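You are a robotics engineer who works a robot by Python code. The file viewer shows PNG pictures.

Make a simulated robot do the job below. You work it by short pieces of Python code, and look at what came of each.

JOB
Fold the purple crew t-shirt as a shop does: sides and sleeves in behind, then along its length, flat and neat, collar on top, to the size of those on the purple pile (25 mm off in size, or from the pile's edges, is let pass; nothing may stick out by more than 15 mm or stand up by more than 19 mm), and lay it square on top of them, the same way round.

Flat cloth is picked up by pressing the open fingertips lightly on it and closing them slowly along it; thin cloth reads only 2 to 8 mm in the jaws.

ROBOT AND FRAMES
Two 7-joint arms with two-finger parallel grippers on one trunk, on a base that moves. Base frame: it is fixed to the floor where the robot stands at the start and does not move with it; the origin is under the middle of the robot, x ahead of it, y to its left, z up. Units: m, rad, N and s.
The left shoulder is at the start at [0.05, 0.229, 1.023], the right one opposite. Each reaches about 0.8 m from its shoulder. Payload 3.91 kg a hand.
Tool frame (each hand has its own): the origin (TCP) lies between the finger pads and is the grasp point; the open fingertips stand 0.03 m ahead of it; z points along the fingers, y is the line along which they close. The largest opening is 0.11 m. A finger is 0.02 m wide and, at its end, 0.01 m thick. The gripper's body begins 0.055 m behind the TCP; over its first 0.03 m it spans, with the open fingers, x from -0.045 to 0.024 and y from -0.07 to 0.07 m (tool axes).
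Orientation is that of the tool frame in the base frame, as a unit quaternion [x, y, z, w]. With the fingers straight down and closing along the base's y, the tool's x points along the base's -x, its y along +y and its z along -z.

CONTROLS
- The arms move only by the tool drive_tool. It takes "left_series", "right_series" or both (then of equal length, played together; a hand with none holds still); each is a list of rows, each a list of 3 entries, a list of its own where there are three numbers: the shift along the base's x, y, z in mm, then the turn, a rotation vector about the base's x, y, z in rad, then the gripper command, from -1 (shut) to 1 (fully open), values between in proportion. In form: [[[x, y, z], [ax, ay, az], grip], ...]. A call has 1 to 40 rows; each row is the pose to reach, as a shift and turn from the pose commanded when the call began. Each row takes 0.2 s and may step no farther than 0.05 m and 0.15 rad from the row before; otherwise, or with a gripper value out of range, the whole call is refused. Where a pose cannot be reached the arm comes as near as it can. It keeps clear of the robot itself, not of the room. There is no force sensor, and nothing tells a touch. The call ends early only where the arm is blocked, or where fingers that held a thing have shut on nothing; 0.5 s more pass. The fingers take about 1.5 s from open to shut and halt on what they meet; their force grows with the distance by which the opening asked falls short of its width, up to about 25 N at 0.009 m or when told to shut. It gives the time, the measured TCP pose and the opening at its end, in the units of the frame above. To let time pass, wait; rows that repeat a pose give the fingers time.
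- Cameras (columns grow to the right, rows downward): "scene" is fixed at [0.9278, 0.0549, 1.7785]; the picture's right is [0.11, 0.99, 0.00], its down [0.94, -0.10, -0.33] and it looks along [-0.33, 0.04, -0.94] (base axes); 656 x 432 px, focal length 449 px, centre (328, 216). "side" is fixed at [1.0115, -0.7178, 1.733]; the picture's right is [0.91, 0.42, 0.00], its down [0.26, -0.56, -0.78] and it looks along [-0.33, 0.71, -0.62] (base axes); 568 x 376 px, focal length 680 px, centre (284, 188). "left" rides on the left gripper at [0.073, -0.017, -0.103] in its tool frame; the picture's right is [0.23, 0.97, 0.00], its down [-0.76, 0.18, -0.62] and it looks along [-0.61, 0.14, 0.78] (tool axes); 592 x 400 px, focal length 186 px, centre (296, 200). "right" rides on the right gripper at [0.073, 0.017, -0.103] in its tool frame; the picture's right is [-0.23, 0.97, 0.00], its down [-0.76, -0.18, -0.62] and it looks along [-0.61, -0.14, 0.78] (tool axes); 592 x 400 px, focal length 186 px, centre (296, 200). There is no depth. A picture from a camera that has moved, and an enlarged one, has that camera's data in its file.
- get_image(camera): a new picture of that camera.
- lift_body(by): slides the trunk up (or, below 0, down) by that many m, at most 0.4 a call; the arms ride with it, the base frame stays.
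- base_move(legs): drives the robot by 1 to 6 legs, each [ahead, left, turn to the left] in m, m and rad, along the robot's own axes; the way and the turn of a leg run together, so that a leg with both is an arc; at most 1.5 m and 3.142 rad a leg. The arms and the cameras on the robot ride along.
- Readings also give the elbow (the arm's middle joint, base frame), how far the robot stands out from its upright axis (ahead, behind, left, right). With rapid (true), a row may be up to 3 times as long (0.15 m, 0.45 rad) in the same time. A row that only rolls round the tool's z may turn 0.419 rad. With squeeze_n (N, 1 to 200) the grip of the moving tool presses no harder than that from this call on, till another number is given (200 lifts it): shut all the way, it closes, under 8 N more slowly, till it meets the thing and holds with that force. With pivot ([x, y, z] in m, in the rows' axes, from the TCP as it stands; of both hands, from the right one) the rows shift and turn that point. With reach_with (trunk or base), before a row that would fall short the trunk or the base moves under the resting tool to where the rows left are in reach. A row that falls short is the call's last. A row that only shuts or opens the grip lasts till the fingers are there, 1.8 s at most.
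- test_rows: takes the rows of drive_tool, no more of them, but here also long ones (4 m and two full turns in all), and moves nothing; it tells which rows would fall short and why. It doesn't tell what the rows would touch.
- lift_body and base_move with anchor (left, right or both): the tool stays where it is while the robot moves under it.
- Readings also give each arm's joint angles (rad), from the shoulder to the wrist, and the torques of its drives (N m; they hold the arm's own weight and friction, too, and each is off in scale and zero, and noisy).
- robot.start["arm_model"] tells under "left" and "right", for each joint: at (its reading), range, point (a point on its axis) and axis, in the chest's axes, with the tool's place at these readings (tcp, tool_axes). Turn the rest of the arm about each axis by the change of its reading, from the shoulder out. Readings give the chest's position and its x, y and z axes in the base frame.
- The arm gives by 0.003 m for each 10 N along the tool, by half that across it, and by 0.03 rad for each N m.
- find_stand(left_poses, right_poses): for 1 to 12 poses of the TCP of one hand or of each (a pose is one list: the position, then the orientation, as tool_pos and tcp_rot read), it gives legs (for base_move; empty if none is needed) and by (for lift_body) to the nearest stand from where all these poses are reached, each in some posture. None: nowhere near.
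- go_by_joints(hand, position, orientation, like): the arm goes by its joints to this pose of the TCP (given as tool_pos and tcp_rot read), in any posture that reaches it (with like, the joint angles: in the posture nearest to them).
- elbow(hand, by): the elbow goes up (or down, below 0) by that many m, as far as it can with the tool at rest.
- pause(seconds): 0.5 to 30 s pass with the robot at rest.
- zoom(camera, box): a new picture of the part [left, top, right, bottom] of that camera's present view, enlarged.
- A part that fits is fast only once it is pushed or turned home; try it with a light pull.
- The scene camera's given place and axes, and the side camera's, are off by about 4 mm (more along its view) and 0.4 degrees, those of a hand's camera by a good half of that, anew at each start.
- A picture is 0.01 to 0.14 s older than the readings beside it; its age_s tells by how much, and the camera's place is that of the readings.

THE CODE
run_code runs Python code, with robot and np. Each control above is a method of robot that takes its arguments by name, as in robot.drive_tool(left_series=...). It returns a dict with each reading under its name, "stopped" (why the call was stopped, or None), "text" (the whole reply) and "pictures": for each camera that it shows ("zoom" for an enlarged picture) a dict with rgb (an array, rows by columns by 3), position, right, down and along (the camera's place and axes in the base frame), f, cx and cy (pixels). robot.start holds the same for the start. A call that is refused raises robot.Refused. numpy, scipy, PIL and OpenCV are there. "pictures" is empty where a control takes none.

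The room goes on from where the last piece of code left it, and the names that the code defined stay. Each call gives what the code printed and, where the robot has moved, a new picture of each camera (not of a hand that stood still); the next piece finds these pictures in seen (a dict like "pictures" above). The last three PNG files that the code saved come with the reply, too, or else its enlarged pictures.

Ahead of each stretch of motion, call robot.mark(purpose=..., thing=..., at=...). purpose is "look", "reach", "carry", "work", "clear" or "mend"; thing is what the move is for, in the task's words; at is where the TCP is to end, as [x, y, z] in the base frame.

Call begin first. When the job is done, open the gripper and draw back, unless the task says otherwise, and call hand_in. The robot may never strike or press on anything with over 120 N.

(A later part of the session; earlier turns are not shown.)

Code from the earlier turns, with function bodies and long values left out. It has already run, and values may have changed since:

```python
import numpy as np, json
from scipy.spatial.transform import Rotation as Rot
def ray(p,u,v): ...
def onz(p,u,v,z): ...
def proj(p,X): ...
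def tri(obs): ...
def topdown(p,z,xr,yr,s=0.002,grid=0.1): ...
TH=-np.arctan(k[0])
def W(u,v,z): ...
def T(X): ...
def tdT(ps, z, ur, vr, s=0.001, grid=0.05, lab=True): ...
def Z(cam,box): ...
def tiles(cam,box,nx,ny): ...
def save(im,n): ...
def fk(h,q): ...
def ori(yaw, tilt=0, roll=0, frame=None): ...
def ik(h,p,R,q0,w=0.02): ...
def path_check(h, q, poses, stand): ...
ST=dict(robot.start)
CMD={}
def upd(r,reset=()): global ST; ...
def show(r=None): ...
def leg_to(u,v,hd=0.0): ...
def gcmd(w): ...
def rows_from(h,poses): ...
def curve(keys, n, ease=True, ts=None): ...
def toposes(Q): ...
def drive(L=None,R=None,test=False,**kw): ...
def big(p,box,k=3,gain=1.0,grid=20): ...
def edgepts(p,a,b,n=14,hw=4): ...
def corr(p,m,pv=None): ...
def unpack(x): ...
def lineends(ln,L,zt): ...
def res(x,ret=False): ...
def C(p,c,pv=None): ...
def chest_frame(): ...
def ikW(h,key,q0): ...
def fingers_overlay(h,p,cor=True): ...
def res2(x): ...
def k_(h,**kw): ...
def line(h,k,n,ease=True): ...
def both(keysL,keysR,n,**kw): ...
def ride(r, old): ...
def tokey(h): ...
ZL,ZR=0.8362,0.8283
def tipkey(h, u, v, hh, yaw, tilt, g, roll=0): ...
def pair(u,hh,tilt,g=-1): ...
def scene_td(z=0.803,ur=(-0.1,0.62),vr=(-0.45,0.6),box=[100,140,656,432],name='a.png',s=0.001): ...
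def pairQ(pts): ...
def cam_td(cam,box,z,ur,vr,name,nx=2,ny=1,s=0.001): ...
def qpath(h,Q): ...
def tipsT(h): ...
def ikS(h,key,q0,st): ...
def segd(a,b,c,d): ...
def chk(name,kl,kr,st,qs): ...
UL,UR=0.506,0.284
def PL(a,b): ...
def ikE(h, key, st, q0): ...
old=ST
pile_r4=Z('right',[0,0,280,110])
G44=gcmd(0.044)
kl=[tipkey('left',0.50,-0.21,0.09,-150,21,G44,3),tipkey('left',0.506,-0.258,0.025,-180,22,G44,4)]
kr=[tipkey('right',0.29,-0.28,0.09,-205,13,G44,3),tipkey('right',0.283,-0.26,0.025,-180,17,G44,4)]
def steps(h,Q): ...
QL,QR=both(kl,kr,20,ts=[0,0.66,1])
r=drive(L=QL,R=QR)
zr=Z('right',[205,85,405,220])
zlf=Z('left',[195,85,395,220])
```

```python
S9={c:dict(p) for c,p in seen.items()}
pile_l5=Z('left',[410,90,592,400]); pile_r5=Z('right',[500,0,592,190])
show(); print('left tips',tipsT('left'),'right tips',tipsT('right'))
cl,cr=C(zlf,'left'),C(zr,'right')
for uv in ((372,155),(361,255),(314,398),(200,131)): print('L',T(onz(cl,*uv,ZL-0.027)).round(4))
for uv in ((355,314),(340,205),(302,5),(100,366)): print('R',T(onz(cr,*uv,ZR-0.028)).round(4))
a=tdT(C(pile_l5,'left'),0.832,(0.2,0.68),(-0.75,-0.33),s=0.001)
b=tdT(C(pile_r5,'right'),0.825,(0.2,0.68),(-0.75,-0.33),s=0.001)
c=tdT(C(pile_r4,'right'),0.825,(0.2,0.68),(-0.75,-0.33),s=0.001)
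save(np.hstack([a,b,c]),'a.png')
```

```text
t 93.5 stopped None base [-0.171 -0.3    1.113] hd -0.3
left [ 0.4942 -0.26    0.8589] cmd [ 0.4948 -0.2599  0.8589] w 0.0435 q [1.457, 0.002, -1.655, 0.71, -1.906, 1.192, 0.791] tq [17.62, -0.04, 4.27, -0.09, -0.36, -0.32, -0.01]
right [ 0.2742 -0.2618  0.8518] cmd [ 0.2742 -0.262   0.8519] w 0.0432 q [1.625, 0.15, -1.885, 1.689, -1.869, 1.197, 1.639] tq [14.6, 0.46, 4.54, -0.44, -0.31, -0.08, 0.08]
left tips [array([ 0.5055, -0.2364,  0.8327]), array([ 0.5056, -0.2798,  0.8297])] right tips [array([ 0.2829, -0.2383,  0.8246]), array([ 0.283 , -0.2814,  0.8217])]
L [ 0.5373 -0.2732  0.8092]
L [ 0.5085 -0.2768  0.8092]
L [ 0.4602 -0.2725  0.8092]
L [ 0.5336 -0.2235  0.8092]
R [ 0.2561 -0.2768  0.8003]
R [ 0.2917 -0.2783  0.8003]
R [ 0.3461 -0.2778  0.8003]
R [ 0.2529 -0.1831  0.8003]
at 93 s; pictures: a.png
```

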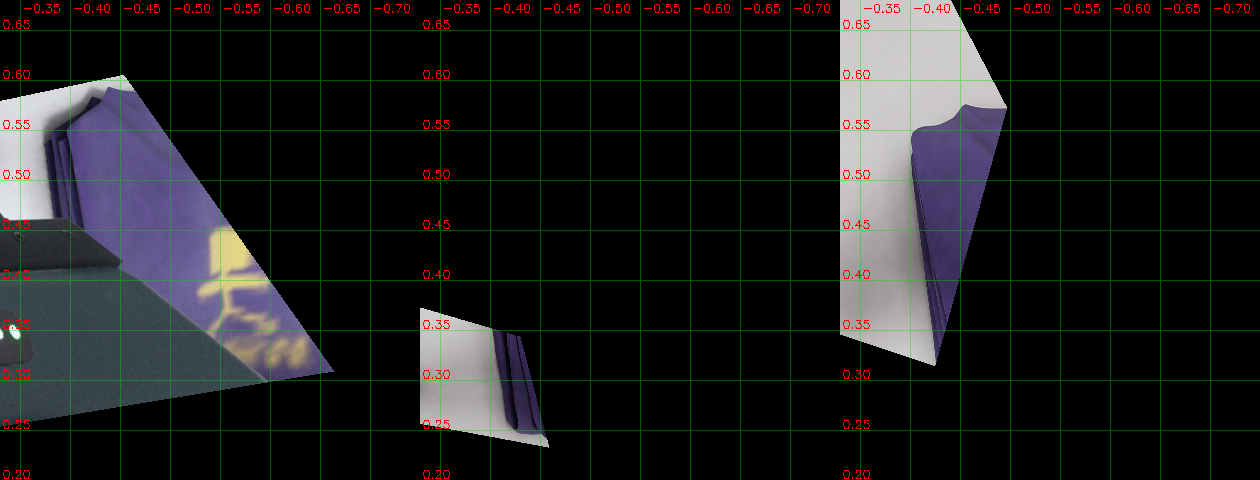

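```python
robot.mark(purpose='reach',thing='purple crew t-shirt, hem corners',at=W(0.272,-0.262,0.828).tolist())
r=drive(L=line('left',tipkey('left',0.512,-0.259,0.001,-180,22,G44,4),4),R=line('right',tipkey('right',0.282,-0.2605,0.001,-180,17,G44,4),4)); show()
zr=Z('right',[225,105,385,215]); zlf=Z('left',[215,105,375,215])
```

```text
t 94.6 stopped None base [-0.171 -0.299  1.114] hd -0.3
left [ 0.4997 -0.2613  0.8371] cmd [ 0.5008 -0.2609  0.8349] w 0.0435 q [1.415, -0.054, -1.658, 0.588, -1.908, 1.143, 0.74] tq [15.38, -0.56, 3.21, 0.1, -0.14, -0.33, 0.01]
right [ 0.273  -0.2621  0.8298] cmd [ 0.2732 -0.2625  0.8279] w 0.0432 q [1.595, 0.138, -1.925, 1.672, -1.908, 1.157, 1.662] tq [13.14, -0.42, 3.77, 0.17, -0.11, -0.04, 0.09]
at 95 s; pictures: scene, right, left, side, 149_zoom.png, 150_zoom.png
```

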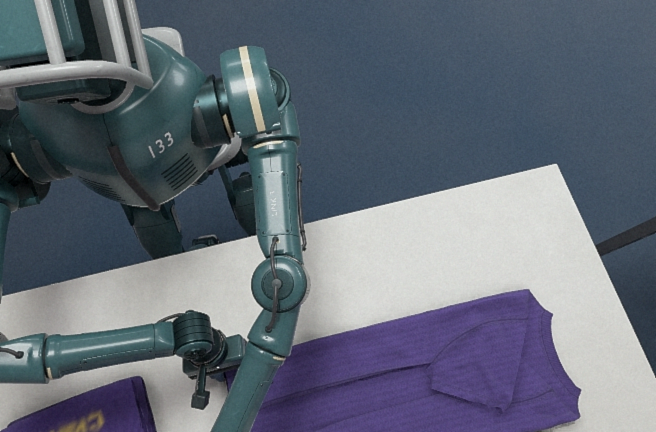

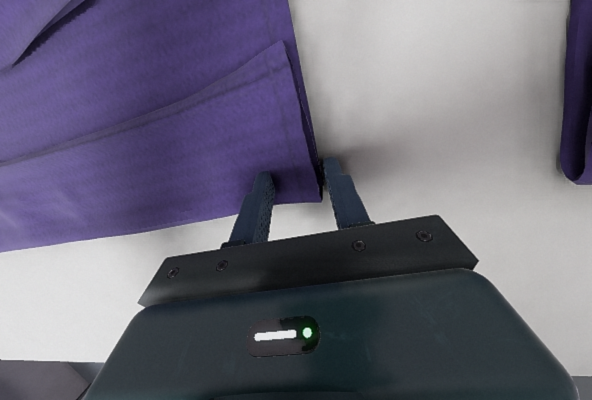

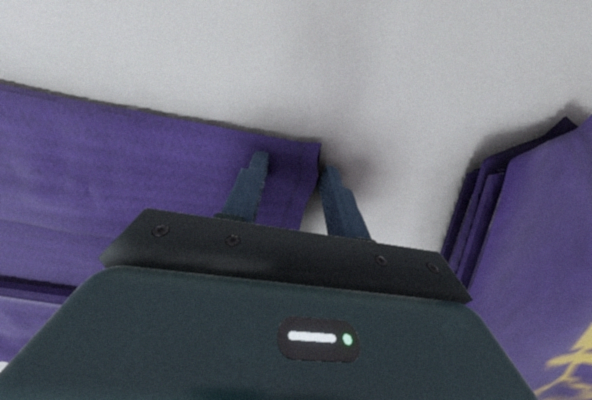

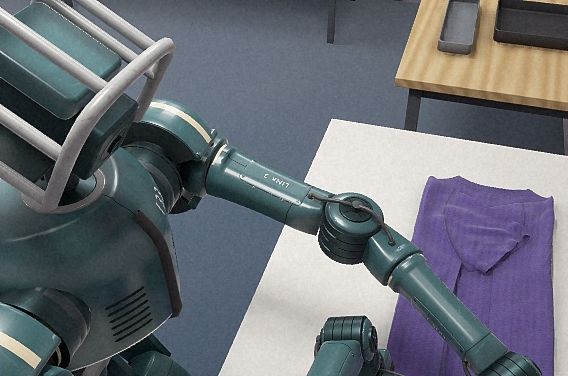

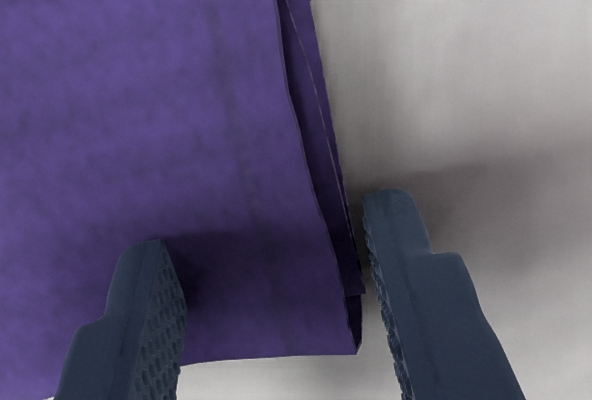

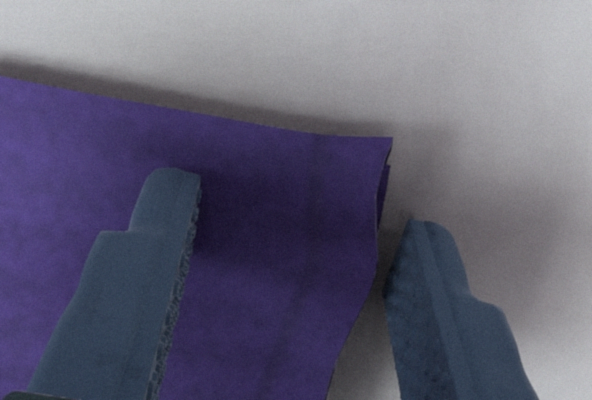

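```python
robot.mark(purpose='work',thing='purple crew t-shirt, pinch the hem corners',at=W(0.273,-0.246,0.83).tolist())
r=drive(L=line('left',k_('left',dv=0.016,dz=0.0005,g=-1),11,False),R=line('right',k_('right',dv=0.016,dz=0.0005,g=-1),11,False)); show()
zr=Z('right',[225,105,385,215]); zlf=Z('left',[215,105,375,215])
```

```text
t 97.4 stopped None base [-0.171 -0.3    1.113] hd -0.3
left [ 0.5003 -0.2465  0.8384] cmd [ 0.5008 -0.2449  0.8354] w 0.0038 q [1.421, -0.002, -1.66, 0.646, -1.906, 1.147, 0.737] tq [14.22, 0.34, 3.07, -1.0, -0.23, -0.05, -0.08]
right [ 0.2734 -0.2471  0.8307] cmd [ 0.2732 -0.2465  0.8284] w 0.0075 q [1.588, 0.096, -1.915, 1.634, -1.902, 1.166, 1.665] tq [12.32, -0.64, 3.23, 0.63, 0.47, -0.09, 0.07]
at 97 s; pictures: scene, right, left, side, 153_zoom.png, 154_zoom.png
```

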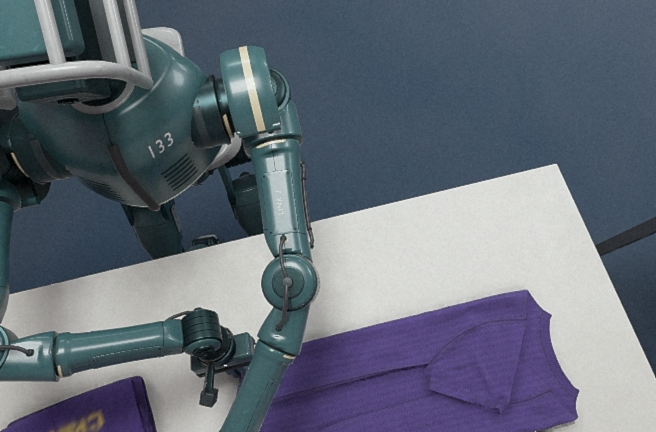

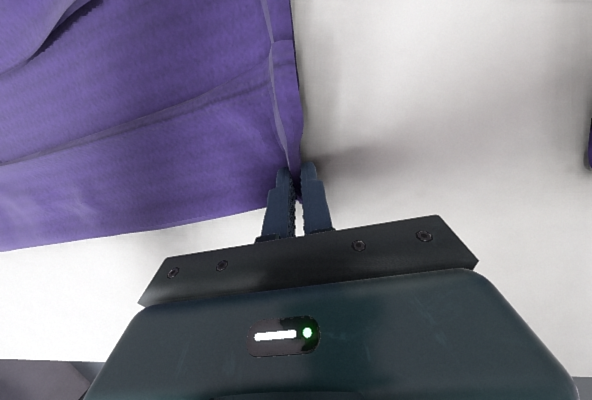

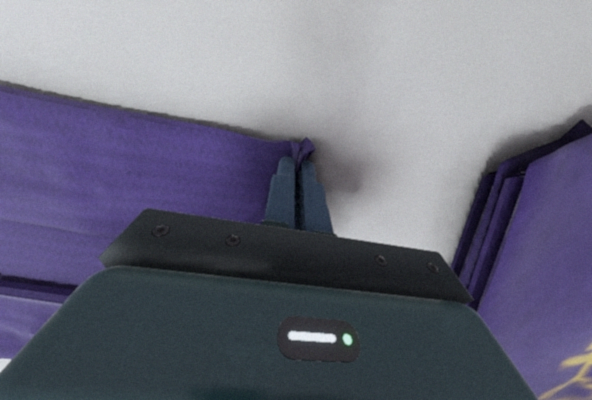

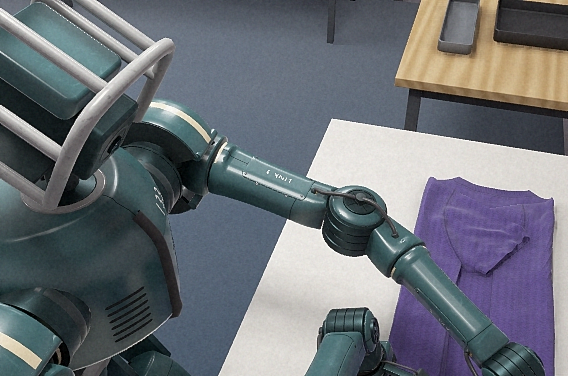

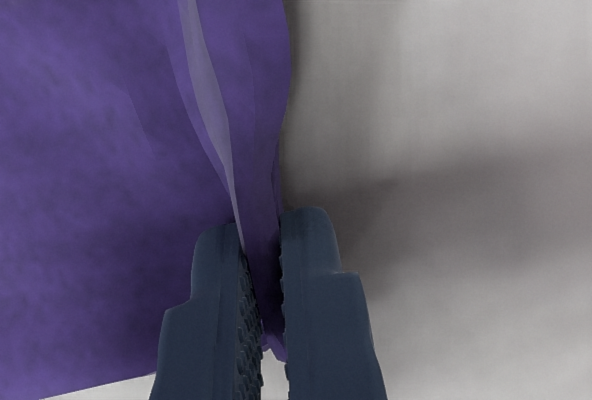

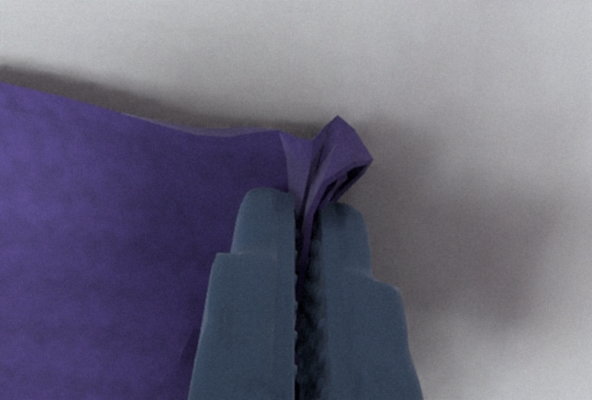

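```python
def hp(v,hh,roll,g=-1,tl=22,tr=17,ul=0.512,ur=0.282): return tipkey('left',ul,v,hh,-180,tl,g,roll),tipkey('right',ur,v,hh,-180,tr,g,roll)
kl,kr=zip(*[hp(*p) for p in ((-0.238,0.02,4),(-0.20,0.085,5),(-0.155,0.155,6),(-0.115,0.205,7))])
QL,QR=both(list(kl),list(kr),11)
drive(L=QL,R=QR,test=True)
robot.mark(purpose='work',thing='purple crew t-shirt, fold along its length',at=W(0.273,0.35,0.85).tolist())
r=drive(L=QL,R=QR); show()
zr=Z('right',[150,0,420,220]); zlf=Z('left',[170,60,420,230])
```

```text
every row is in reach
t 100.1 stopped None base [-0.171 -0.3    1.113] hd -0.3
left [ 0.4999 -0.1188  1.0387] cmd [ 0.5008 -0.1184  1.0388] w 0.0038 q [1.747, 0.337, -1.564, 0.925, -1.787, 1.464, 0.567] tq [17.63, 0.31, 4.91, -0.35, -0.44, -0.34, -0.01]
right [ 0.2733 -0.119   1.0322] cmd [ 0.2732 -0.1185  1.0318] w 0.007 q [1.854, -0.246, -1.571, 1.196, -1.573, 1.452, 1.475] tq [14.3, 3.54, 4.37, -1.1, -0.23, -0.21, 0.14]
at 100 s; pictures: scene, right, left, side, 158_zoom.png, 159_zoom.png
```

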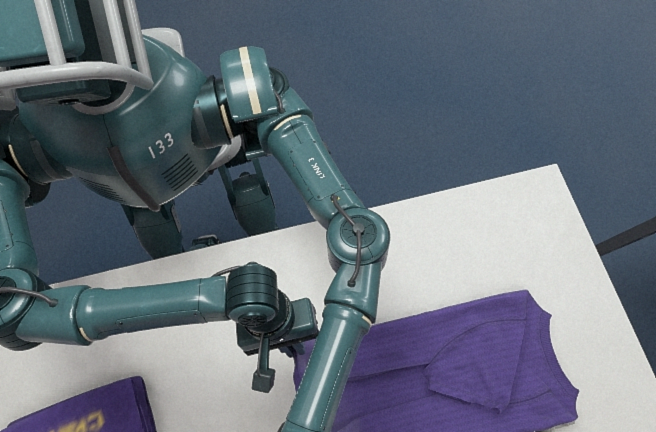

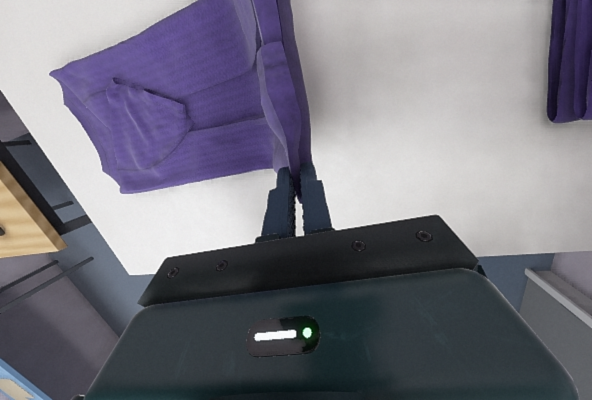

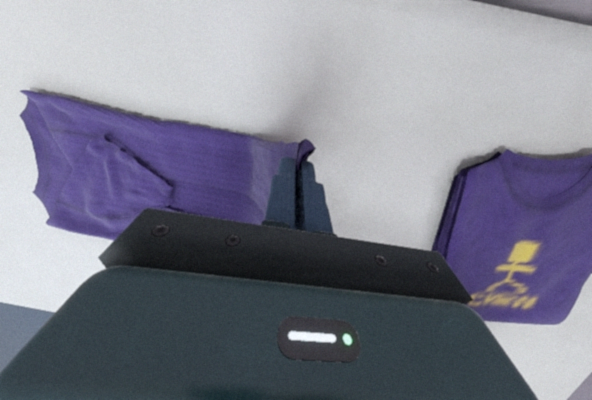

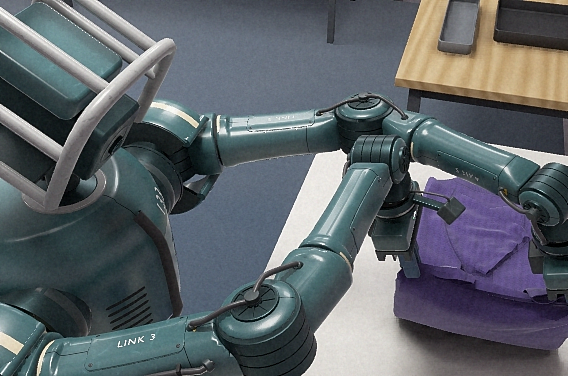

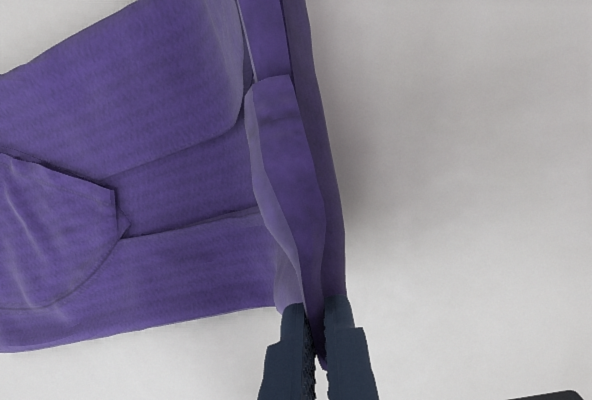

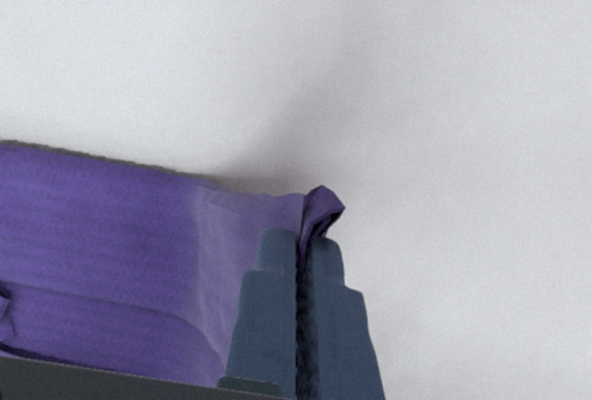

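```python
S10={c:dict(p) for c,p in seen.items()}
pile_l6=Z('left',[420,140,592,335]); pile_r6=Z('right',[520,0,592,135])
save(tdT(C(pile_l6,'left'),0.832,(0.2,0.68),(-0.78,-0.33),s=0.0007),'a.png')
hd=np.degrees(ST['robot x, y, heading'][2]-TH)
old=ST; r=robot.base_move(legs=[leg_to(-0.173,0.04,hd)]); ride(r,old); show()
zs=Z('side',[370,150,568,340]); save(zs['rgb'],'b.png')
```

```text
t 104.4 stopped None base [-0.179  0.033  1.114] hd 0.5
left [0.4958 0.2216 1.0389] cmd [0.4958 0.2216 1.0389] w 0.0038 q [1.747, 0.333, -1.564, 0.918, -1.787, 1.464, 0.564] tq [17.45, 0.03, 4.89, -0.79, -0.48, -0.35, -0.04]
right [0.2687 0.2207 1.032 ] cmd [0.2687 0.2207 1.032 ] w 0.007 q [1.854, -0.248, -1.571, 1.194, -1.573, 1.45, 1.475] tq [14.07, 3.7, 4.13, -0.83, -0.14, -0.14, 0.15]
at 104 s; pictures: scene, right, left, side, a.png, b.png
```

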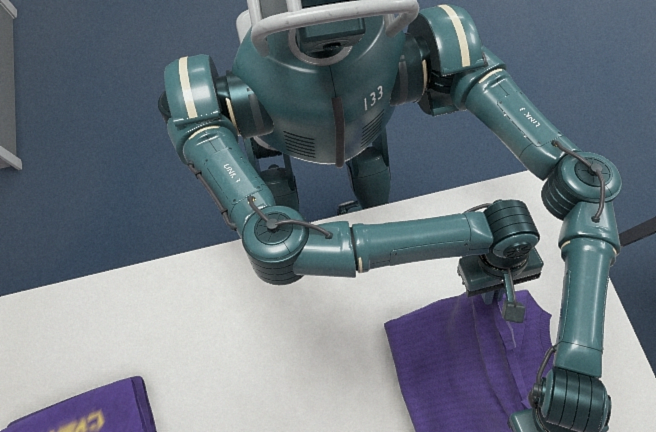

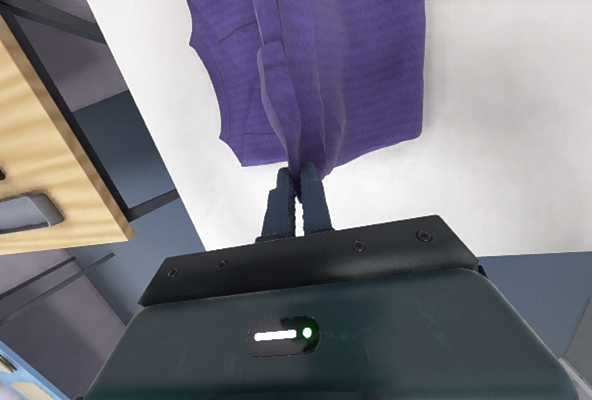

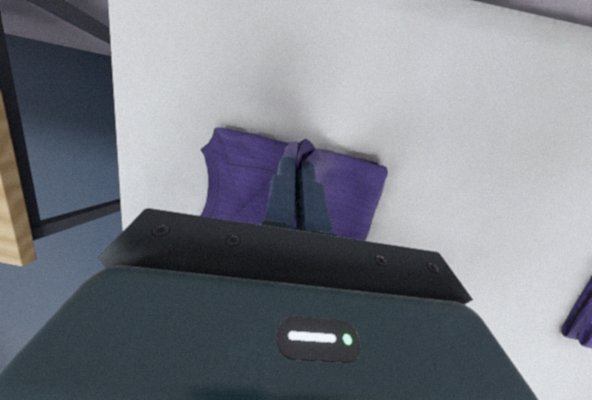

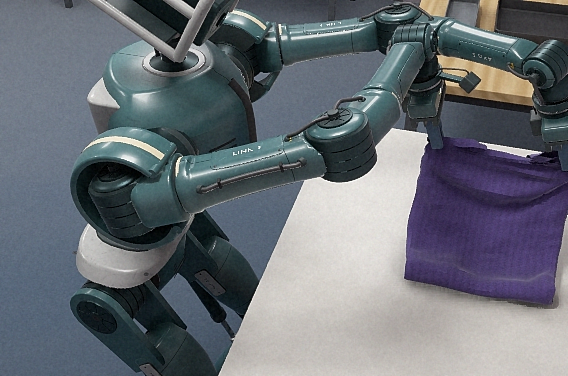

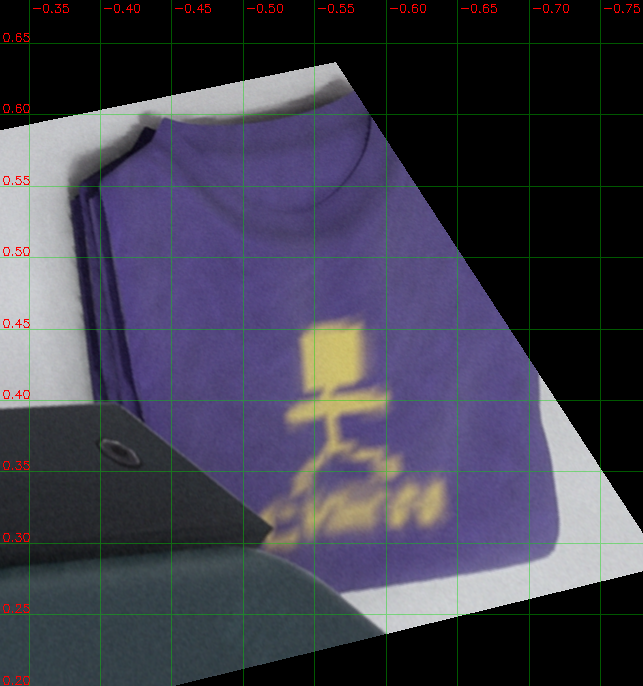

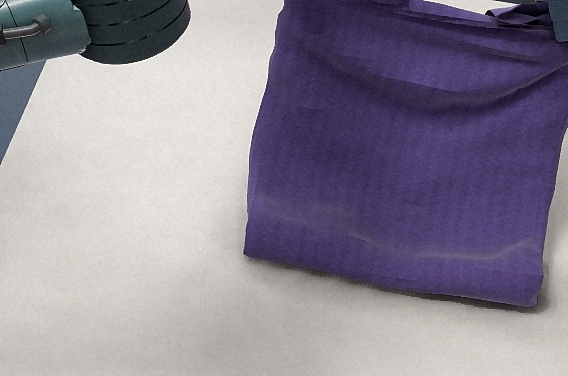

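```python
old=ST; r=robot.base_move(legs=[leg_to(-0.173,0.215,0)],anchor='both'); ride(r,old); show()
a=cam_td('right',[150,0,450,200],0.803,(0.22,0.58),(-0.02,0.46),None,1,1)
b=cam_td('left',[170,100,420,250],0.811,(0.22,0.58),(-0.02,0.46),None,1,1)
c=cam_td('scene',[370,270,620,432],0.808,(0.22,0.58),(-0.02,0.46),None,1,1)
save(np.hstack([a,b,c]),'a.png')
```

```text
t 110.7 stopped None base [-0.169  0.216  1.114] hd -0.0
left [0.4949 0.2259 1.0387] cmd [0.4949 0.2259 1.0387] w 0.0038 q [1.752, -0.195, -1.566, 0.443, -1.791, 1.482, 0.625] tq [17.39, 1.55, 2.8, -0.43, -0.4, -0.33, -0.04]
right [0.2683 0.2237 1.0318] cmd [0.2683 0.2237 1.0318] w 0.007 q [1.85, 0.34, -1.56, 1.819, -1.576, 1.457, 1.503] tq [14.26, 0.72, 4.54, -1.73, -0.21, -0.05, 0.08]
at 111 s; pictures: scene, left, side, a.png
```

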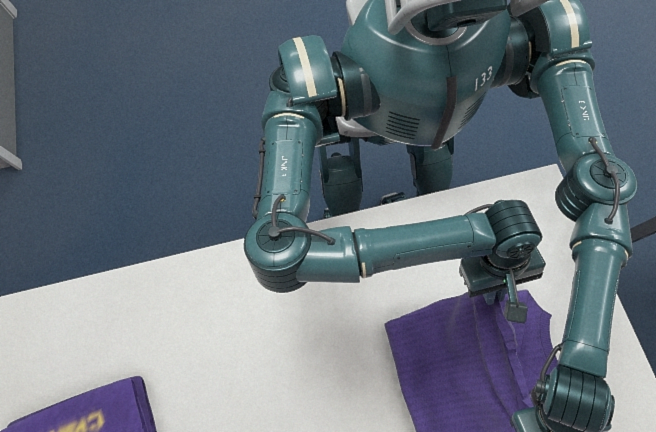

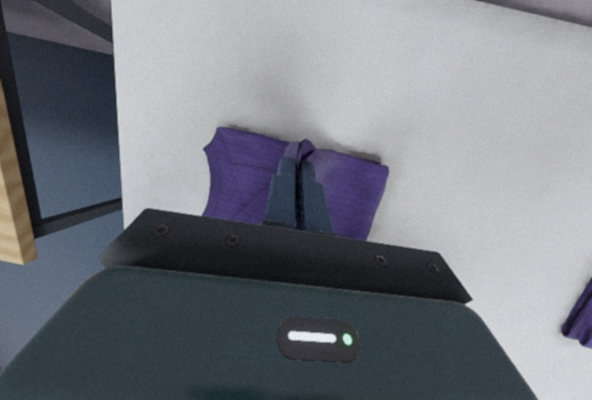

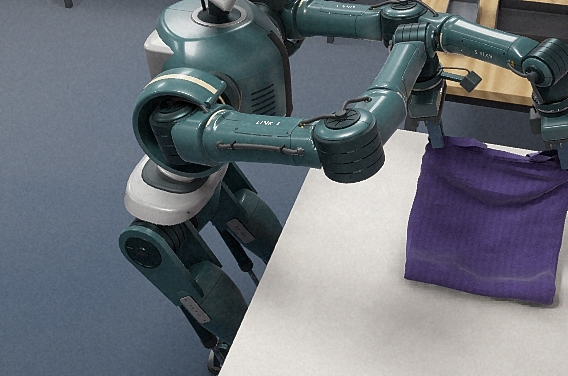

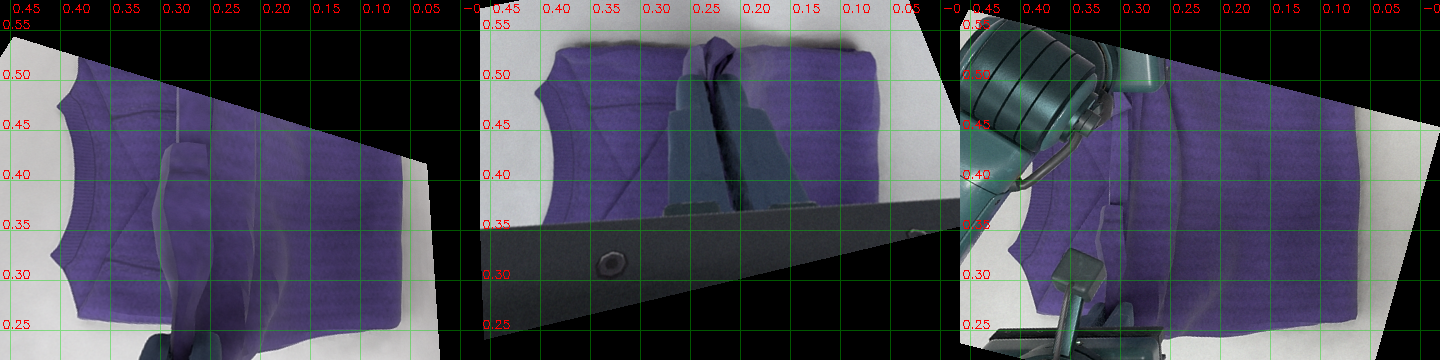

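```python
kl,kr=zip(*[hp(v,hh,ro,ul=0.511,ur=0.283) for v,hh,ro in ((0.265,0.16,6),(0.305,0.10,4),(0.334,0.045,2),(0.343,0.021,0))])
QL,QR=both(list(kl),list(kr),13)
drive(L=QL,R=QR,test=True)
robot.mark(purpose='work',thing='purple crew t-shirt, fold along its length',at=W(0.274,0.343,0.848).tolist())
r=drive(L=QL,R=QR); show()
zr=Z('right',[170,0,450,230]); zlf=Z('left',[190,90,450,240]); zs=Z('side',[390,150,568,320])
```

```text
every row is in reach
t 114.2 stopped None base [-0.169  0.216  1.114] hd -0.0
left [0.5    0.3432 0.8554] cmd [0.4998 0.343  0.855 ] w 0.0038 q [1.447, 0.265, -1.625, 0.92, -1.873, 1.138, 0.731] tq [16.09, -0.26, 5.13, -0.42, -0.13, -0.36, -0.05]
right [0.2738 0.3432 0.8479] cmd [0.2742 0.343  0.848 ] w 0.0072 q [1.555, -0.148, -1.827, 1.377, -1.847, 1.312, 1.602] tq [14.5, 0.8, 4.3, 0.46, -0.3, 0.0, 0.12]
at 114 s; pictures: scene, right, left, side, 173_zoom.png, 174_zoom.png, 175_zoom.png
```

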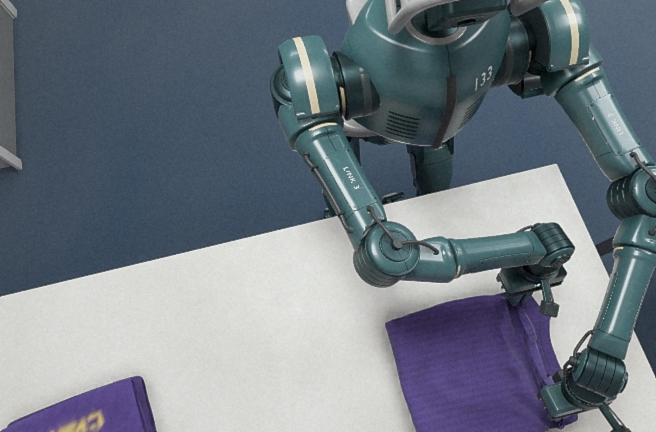

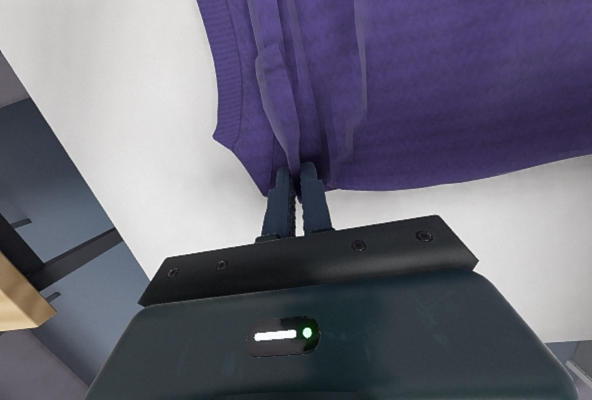

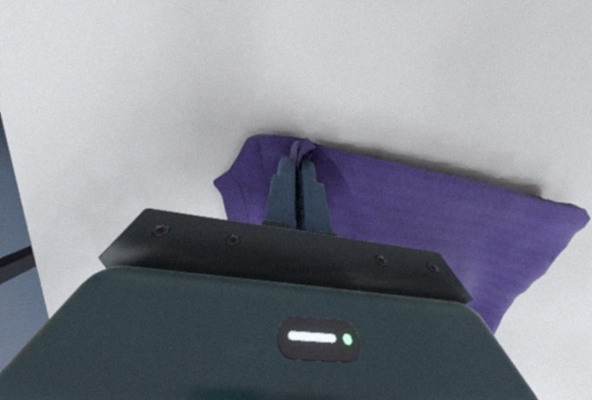

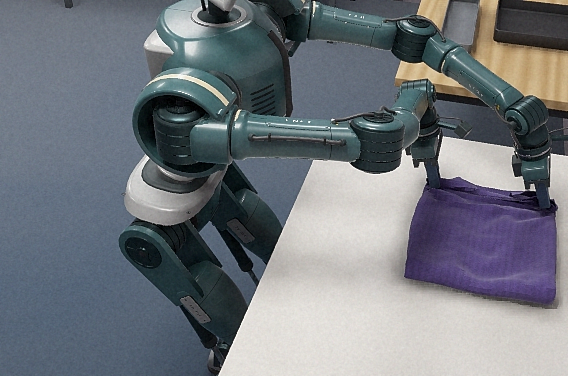

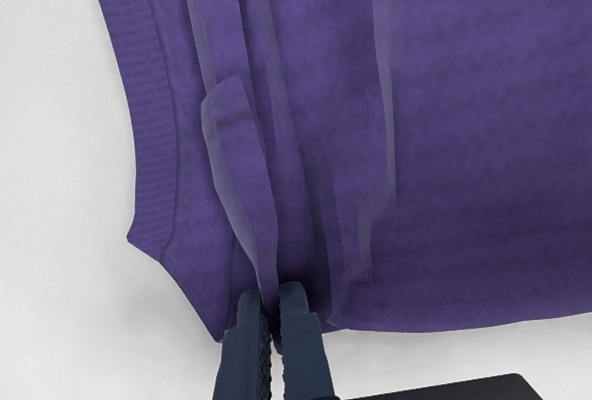

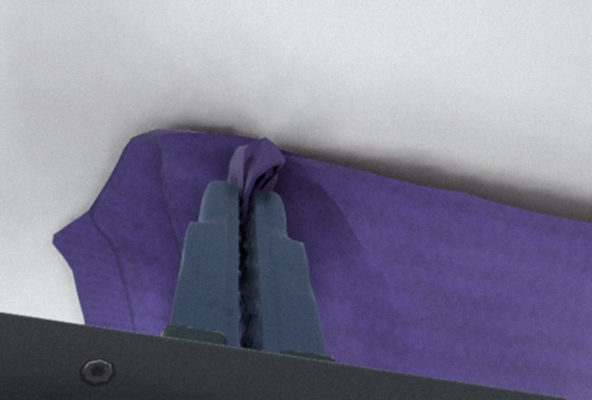

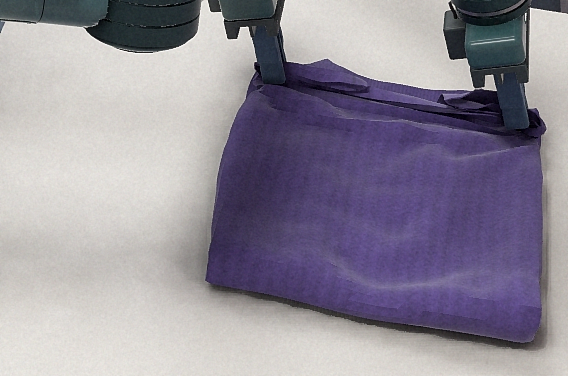

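```python
a=cam_td('right',[170,0,592,230],0.812,(0.2,0.58),(-0.02,0.46),None,1,1,s=0.0007)
b=cam_td('left',[190,100,592,330],0.82,(0.2,0.58),(-0.02,0.46),None,1,1,s=0.0007)
c=cam_td('scene',[370,270,620,432],0.815,(0.2,0.58),(-0.02,0.46),None,1,1,s=0.0007)
d=cam_td('side',[390,150,568,320],0.815,(0.2,0.58),(-0.02,0.46),None,1,1,s=0.0007)
save(np.vstack([np.hstack([a,b]),np.hstack([c,d])]),'a.png')
zs=Z('side',[410,165,568,235]); save(np.clip(zs['rgb']*1.4,0,255).astype(np.uint8),'b.png')
```

```text
at 114 s; pictures: a.png, b.png
```

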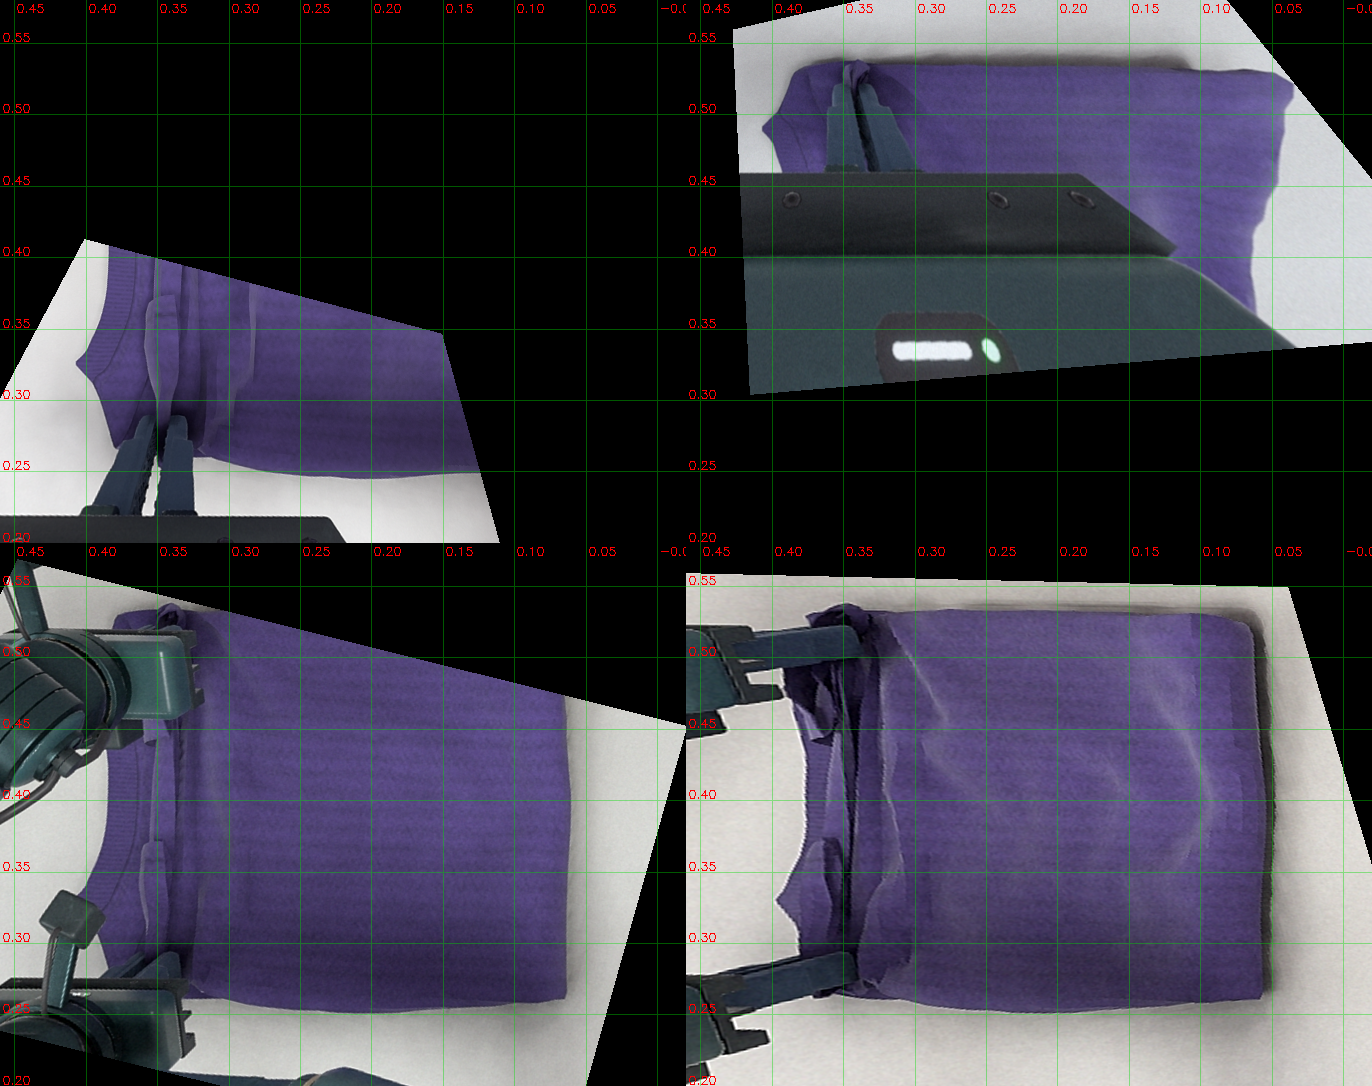

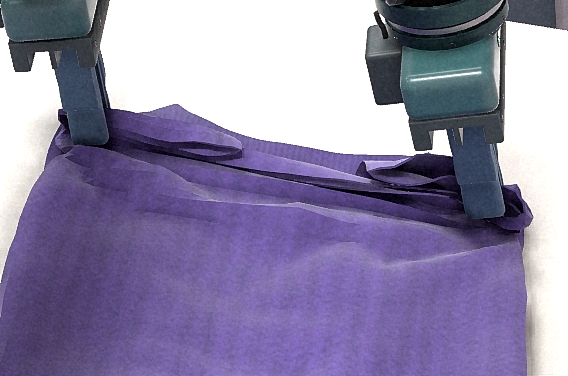

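```python
G58=gcmd(0.058)
rel=[(0.003,0.0,-1,0),(0.005,0.0,-1,0),(0.009,0.0,gcmd(0.016),0),(0.014,0.0,gcmd(0.026),1),(0.019,0.0,gcmd(0.034),2),(0.029,0.0,gcmd(0.034),3),(0.041,0.001,gcmd(0.034),5),(0.053,0.005,gcmd(0.034),7),(0.06,0.016,gcmd(0.036),8),(0.056,0.032,gcmd(0.042),7),(0.044,0.044,gcmd(0.05),4),(0.03,0.048,G58,1),(0.02,0.046,G58,-2)]
kl,kr=zip(*[hp(0.343+d,0.021+hh,ro,g,ul=0.511,ur=0.283) for d,hh,g,ro in rel])
QL,QR=np.array(kl),np.array(kr)
drive(L=QL,R=QR,test=True)
robot.mark(purpose='clear',thing='purple crew t-shirt, hem laid on the shoulders',at=W(0.274,0.363,0.894).tolist())
r=drive(L=QL,R=QR); show()
zr=Z('right',[170,0,450,230]); zlf=Z('left',[190,90,450,240]); zs=Z('side',[390,150,568,320])
```

```text
every row is in reach
t 117.4 stopped None base [-0.169  0.216  1.114] hd -0.0
left [0.4998 0.3634 0.9012] cmd [0.4998 0.364  0.901 ] w 0.0577 q [1.508, 0.353, -1.576, 0.998, -1.824, 1.194, 0.696] tq [16.54, 0.74, 5.56, 0.13, -0.25, -0.37, -0.04]
right [0.274  0.3633 0.894 ] cmd [0.2742 0.364  0.894 ] w 0.0577 q [1.621, -0.22, -1.752, 1.292, -1.765, 1.415, 1.543] tq [14.57, 0.79, 4.38, -1.06, -0.36, 0.03, 0.05]
at 117 s; pictures: scene, right, left, side, 184_zoom.png, 185_zoom.png, 186_zoom.png
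```

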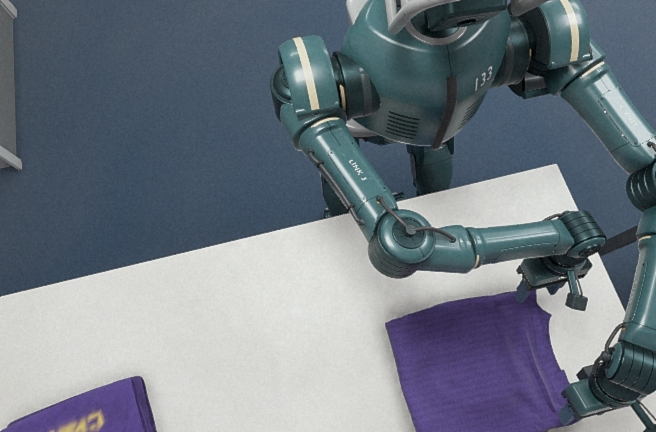

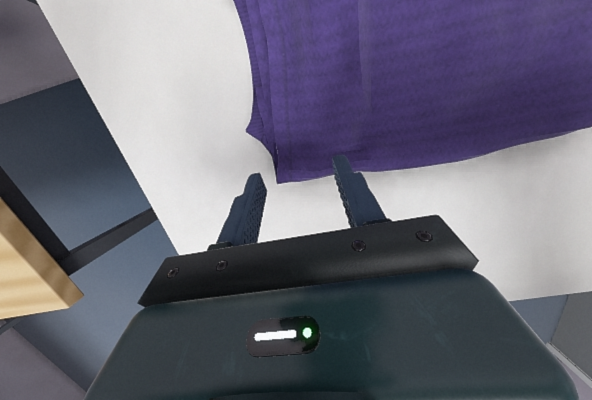

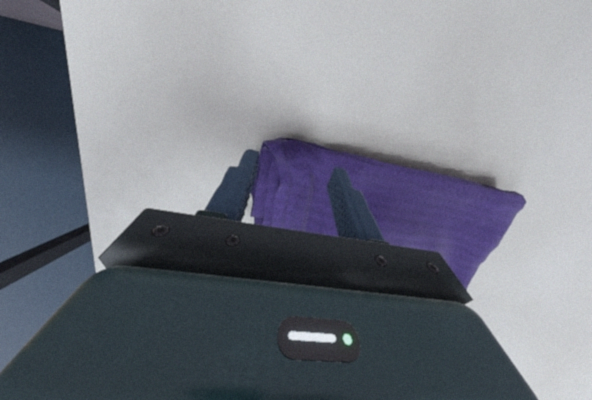

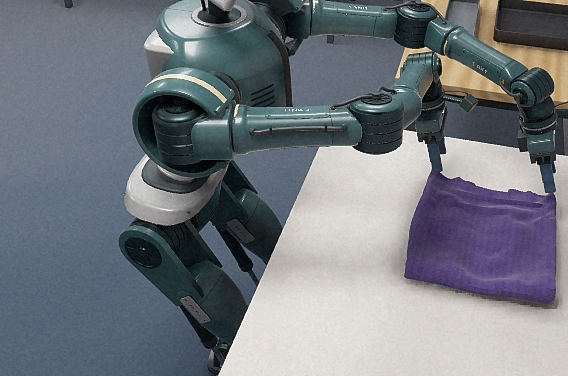

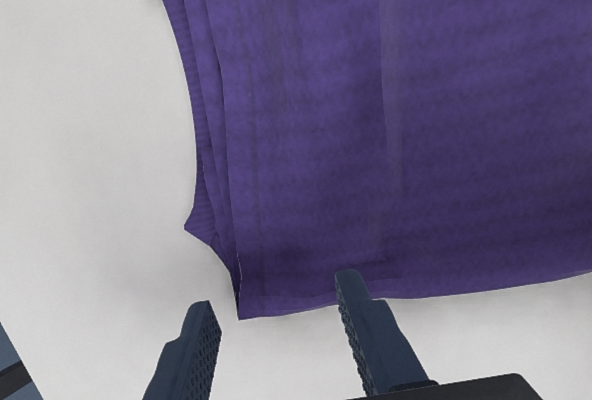

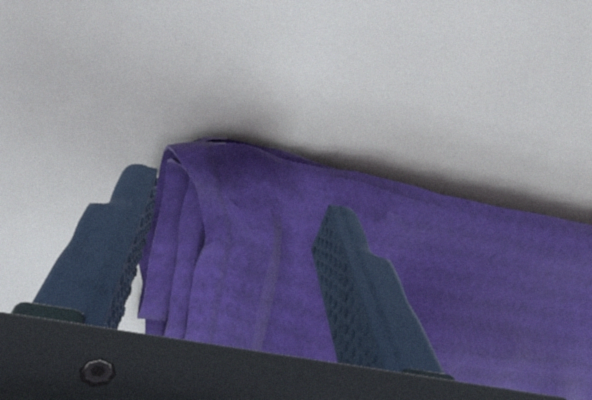

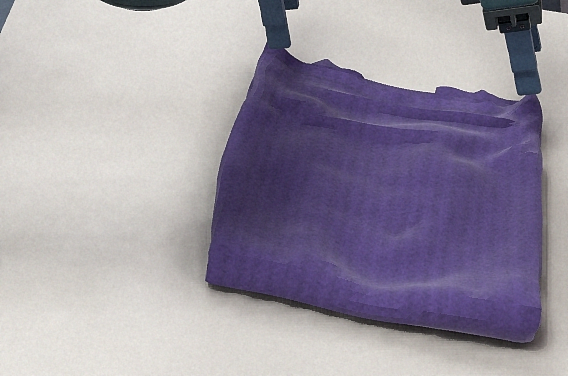

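```python
S11={c:dict(p) for c,p in seen.items()}
a=cam_td('right',[220,20,420,200],0.808,(0.22,0.56),(0.25,0.45),None,1,1,s=0.0005)
b=cam_td('left',[220,110,400,240],0.818,(0.22,0.56),(0.25,0.45),None,1,1,s=0.0005)
c=cam_td('scene',[470,270,620,432],0.812,(0.22,0.56),(0.25,0.45),None,1,1,s=0.0005)
save(np.clip(np.hstack([a,b,c])*1.25,0,255).astype(np.uint8),'a.png')
zs=Z('side',[410,160,568,240]); save(np.clip(zs['rgb']*1.3,0,255).astype(np.uint8),'b.png')
print('left tips',tipsT('left'),'right tips',tipsT('right'))
```

```text
left tips [array([0.5112, 0.3913, 0.8725]), array([0.5108, 0.3336, 0.8743])] right tips [array([0.2826, 0.3912, 0.8644]), array([0.2826, 0.3335, 0.8662])]
at 117 s; pictures: a.png, b.png
```

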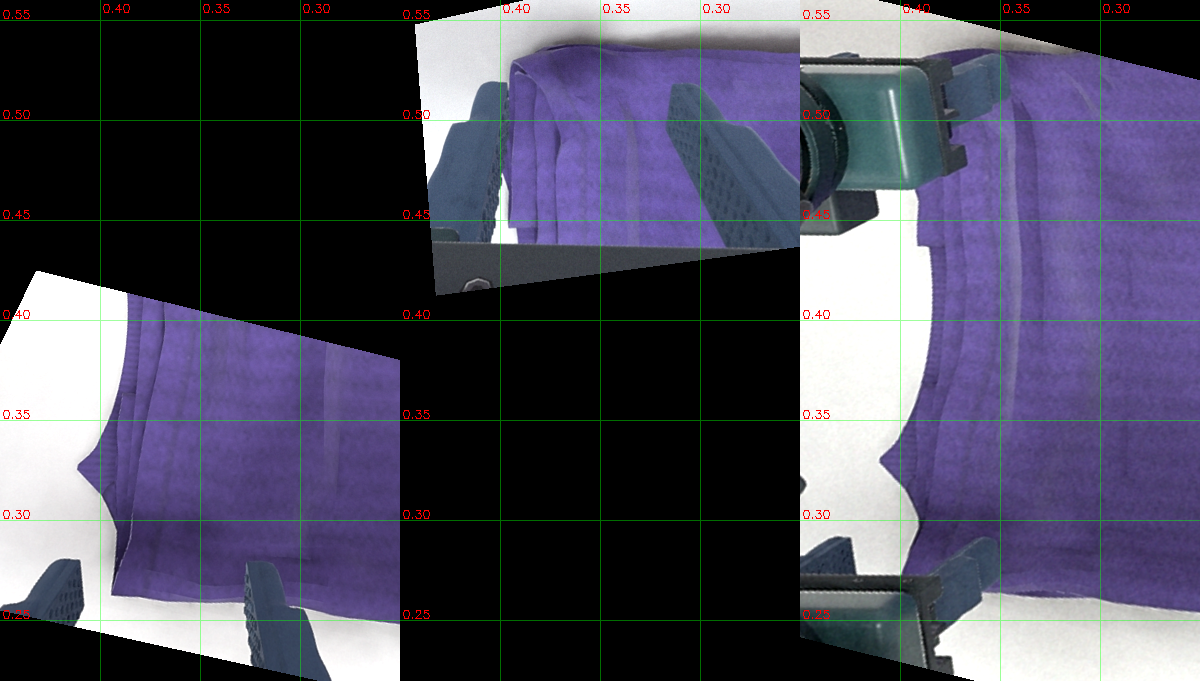

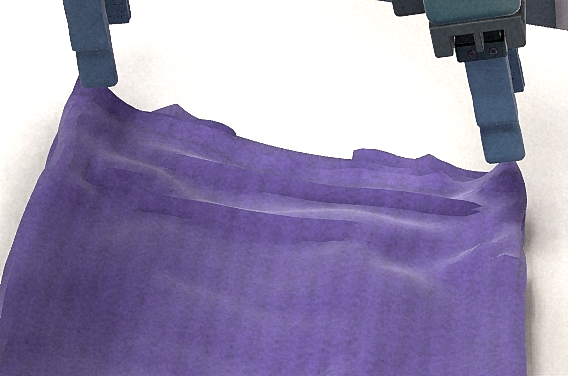

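```python
za=Z('scene',[495,270,575,330]); zb=Z('side',[410,160,480,210]); zc=Z('side',[500,170,568,225])
for z,n in ((za,'a.png'),(zb,'b.png'),(zc,'c.png')): save(big(z,[0,0,z['rgb'].shape[1],z['rgb'].shape[0]],1,1.3,50),n)
cr=C(zr,'right'); cl=C(zlf,'left')
for zz in (0.80,0.81,0.82,0.83,0.84):
    X=onz(cr,239,319,zz); Y=onz(cl,165,147,zz+0.008)
    print(zz,T(X).round(3),proj(C(za,'scene'),X).round(),proj(C(zb,'side'),X).round(),T(Y).round(3),proj(C(zc,'side'),Y-np.array([0.005,0,0.006])).round())
```

```text
0.8 [0.261 0.396 0.8  ] [293. 116.] [147. 127.] [0.529 0.395 0.808] [441. 189.]
0.81 [0.264 0.394 0.81 ] [304. 120.] [159. 106.] [0.529 0.395 0.818] [449. 166.]
0.82 [0.267 0.392 0.82 ] [316. 125.] [172.  85.] [0.529 0.394 0.828] [457. 142.]
0.83 [0.269 0.39  0.83 ] [328. 129.] [185.  63.] [0.529 0.394 0.838] [465. 118.]
0.84 [0.272 0.388 0.84 ] [340. 134.] [198.  41.] [0.529 0.393 0.848] [473.  93.]
at 117 s; pictures: a.png, b.png, c.png
```

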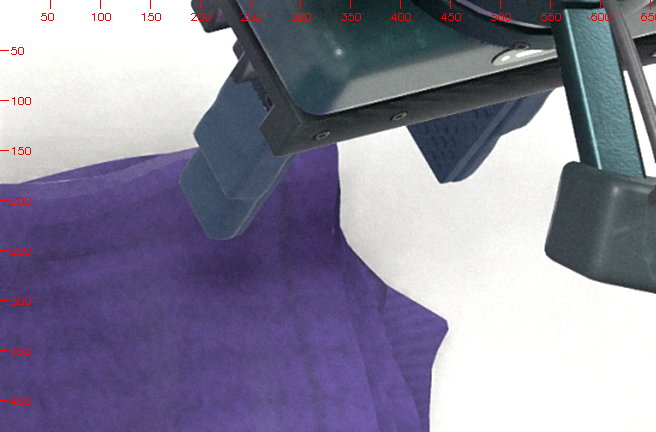

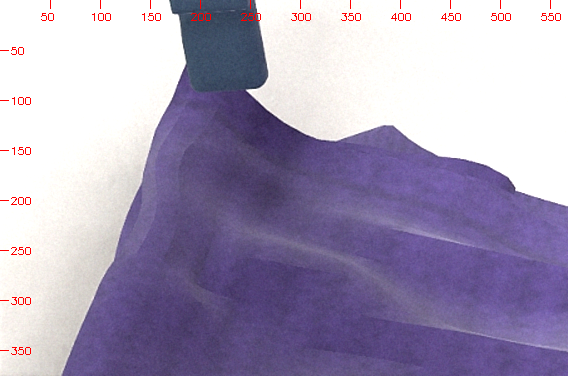

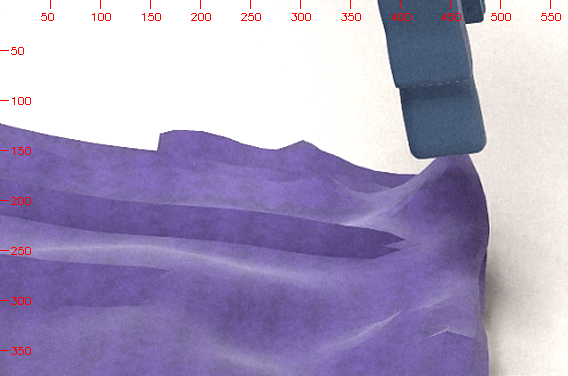

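```python
G56=gcmd(0.056)
kl=[tipkey('left',0.514,0.378,0.04,-180,20,G56,-6),tipkey('left',0.514,0.377,0.0025,-180,20,G56,-7)]
kr=[tipkey('right',0.285,0.371,0.04,-180,19,G56,-6),tipkey('right',0.285,0.370,0.0025,-180,19,G56,-7)]
QL,QR=both(kl,kr,7)
drive(L=QL,R=QR,test=True)
robot.mark(purpose='reach',thing='folded t-shirt, corners at the collar end',at=W(0.275,0.373,0.83).tolist())
r=drive(L=QL,R=QR); show(); print('left tips',tipsT('left'),'right tips',tipsT('right'))
zr=Z('right',[215,95,385,215]); zlf=Z('left',[205,95,375,215]); zs=Z('side',[400,150,568,250])
```

```text
every row is in reach
t 119.2 stopped None base [-0.169  0.216  1.114] hd -0.0
left [0.5037 0.3806 0.8403] cmd [0.5037 0.3804 0.8367] w 0.0548 q [1.386, 0.36, -1.545, 0.89, -1.773, 1.066, 0.59] tq [13.61, 0.56, 4.22, 0.58, 0.02, -0.12, -0.12]
right [0.2748 0.3728 0.832 ] cmd [0.2752 0.3735 0.829 ] w 0.0577 q [1.518, -0.344, -1.88, 1.133, -1.838, 1.386, 1.534] tq [11.04, 0.19, 2.59, 0.68, 0.19, -0.15, 0.11]
left tips [array([0.5142, 0.4044, 0.8091]), array([0.5142, 0.35  , 0.8157])] right tips [array([0.2847, 0.398 , 0.8003]), array([0.2845, 0.3407, 0.8074])]
at 119 s; pictures: scene, right, left, side, 197_zoom.png, 198_zoom.png, 199_zoom.png
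```

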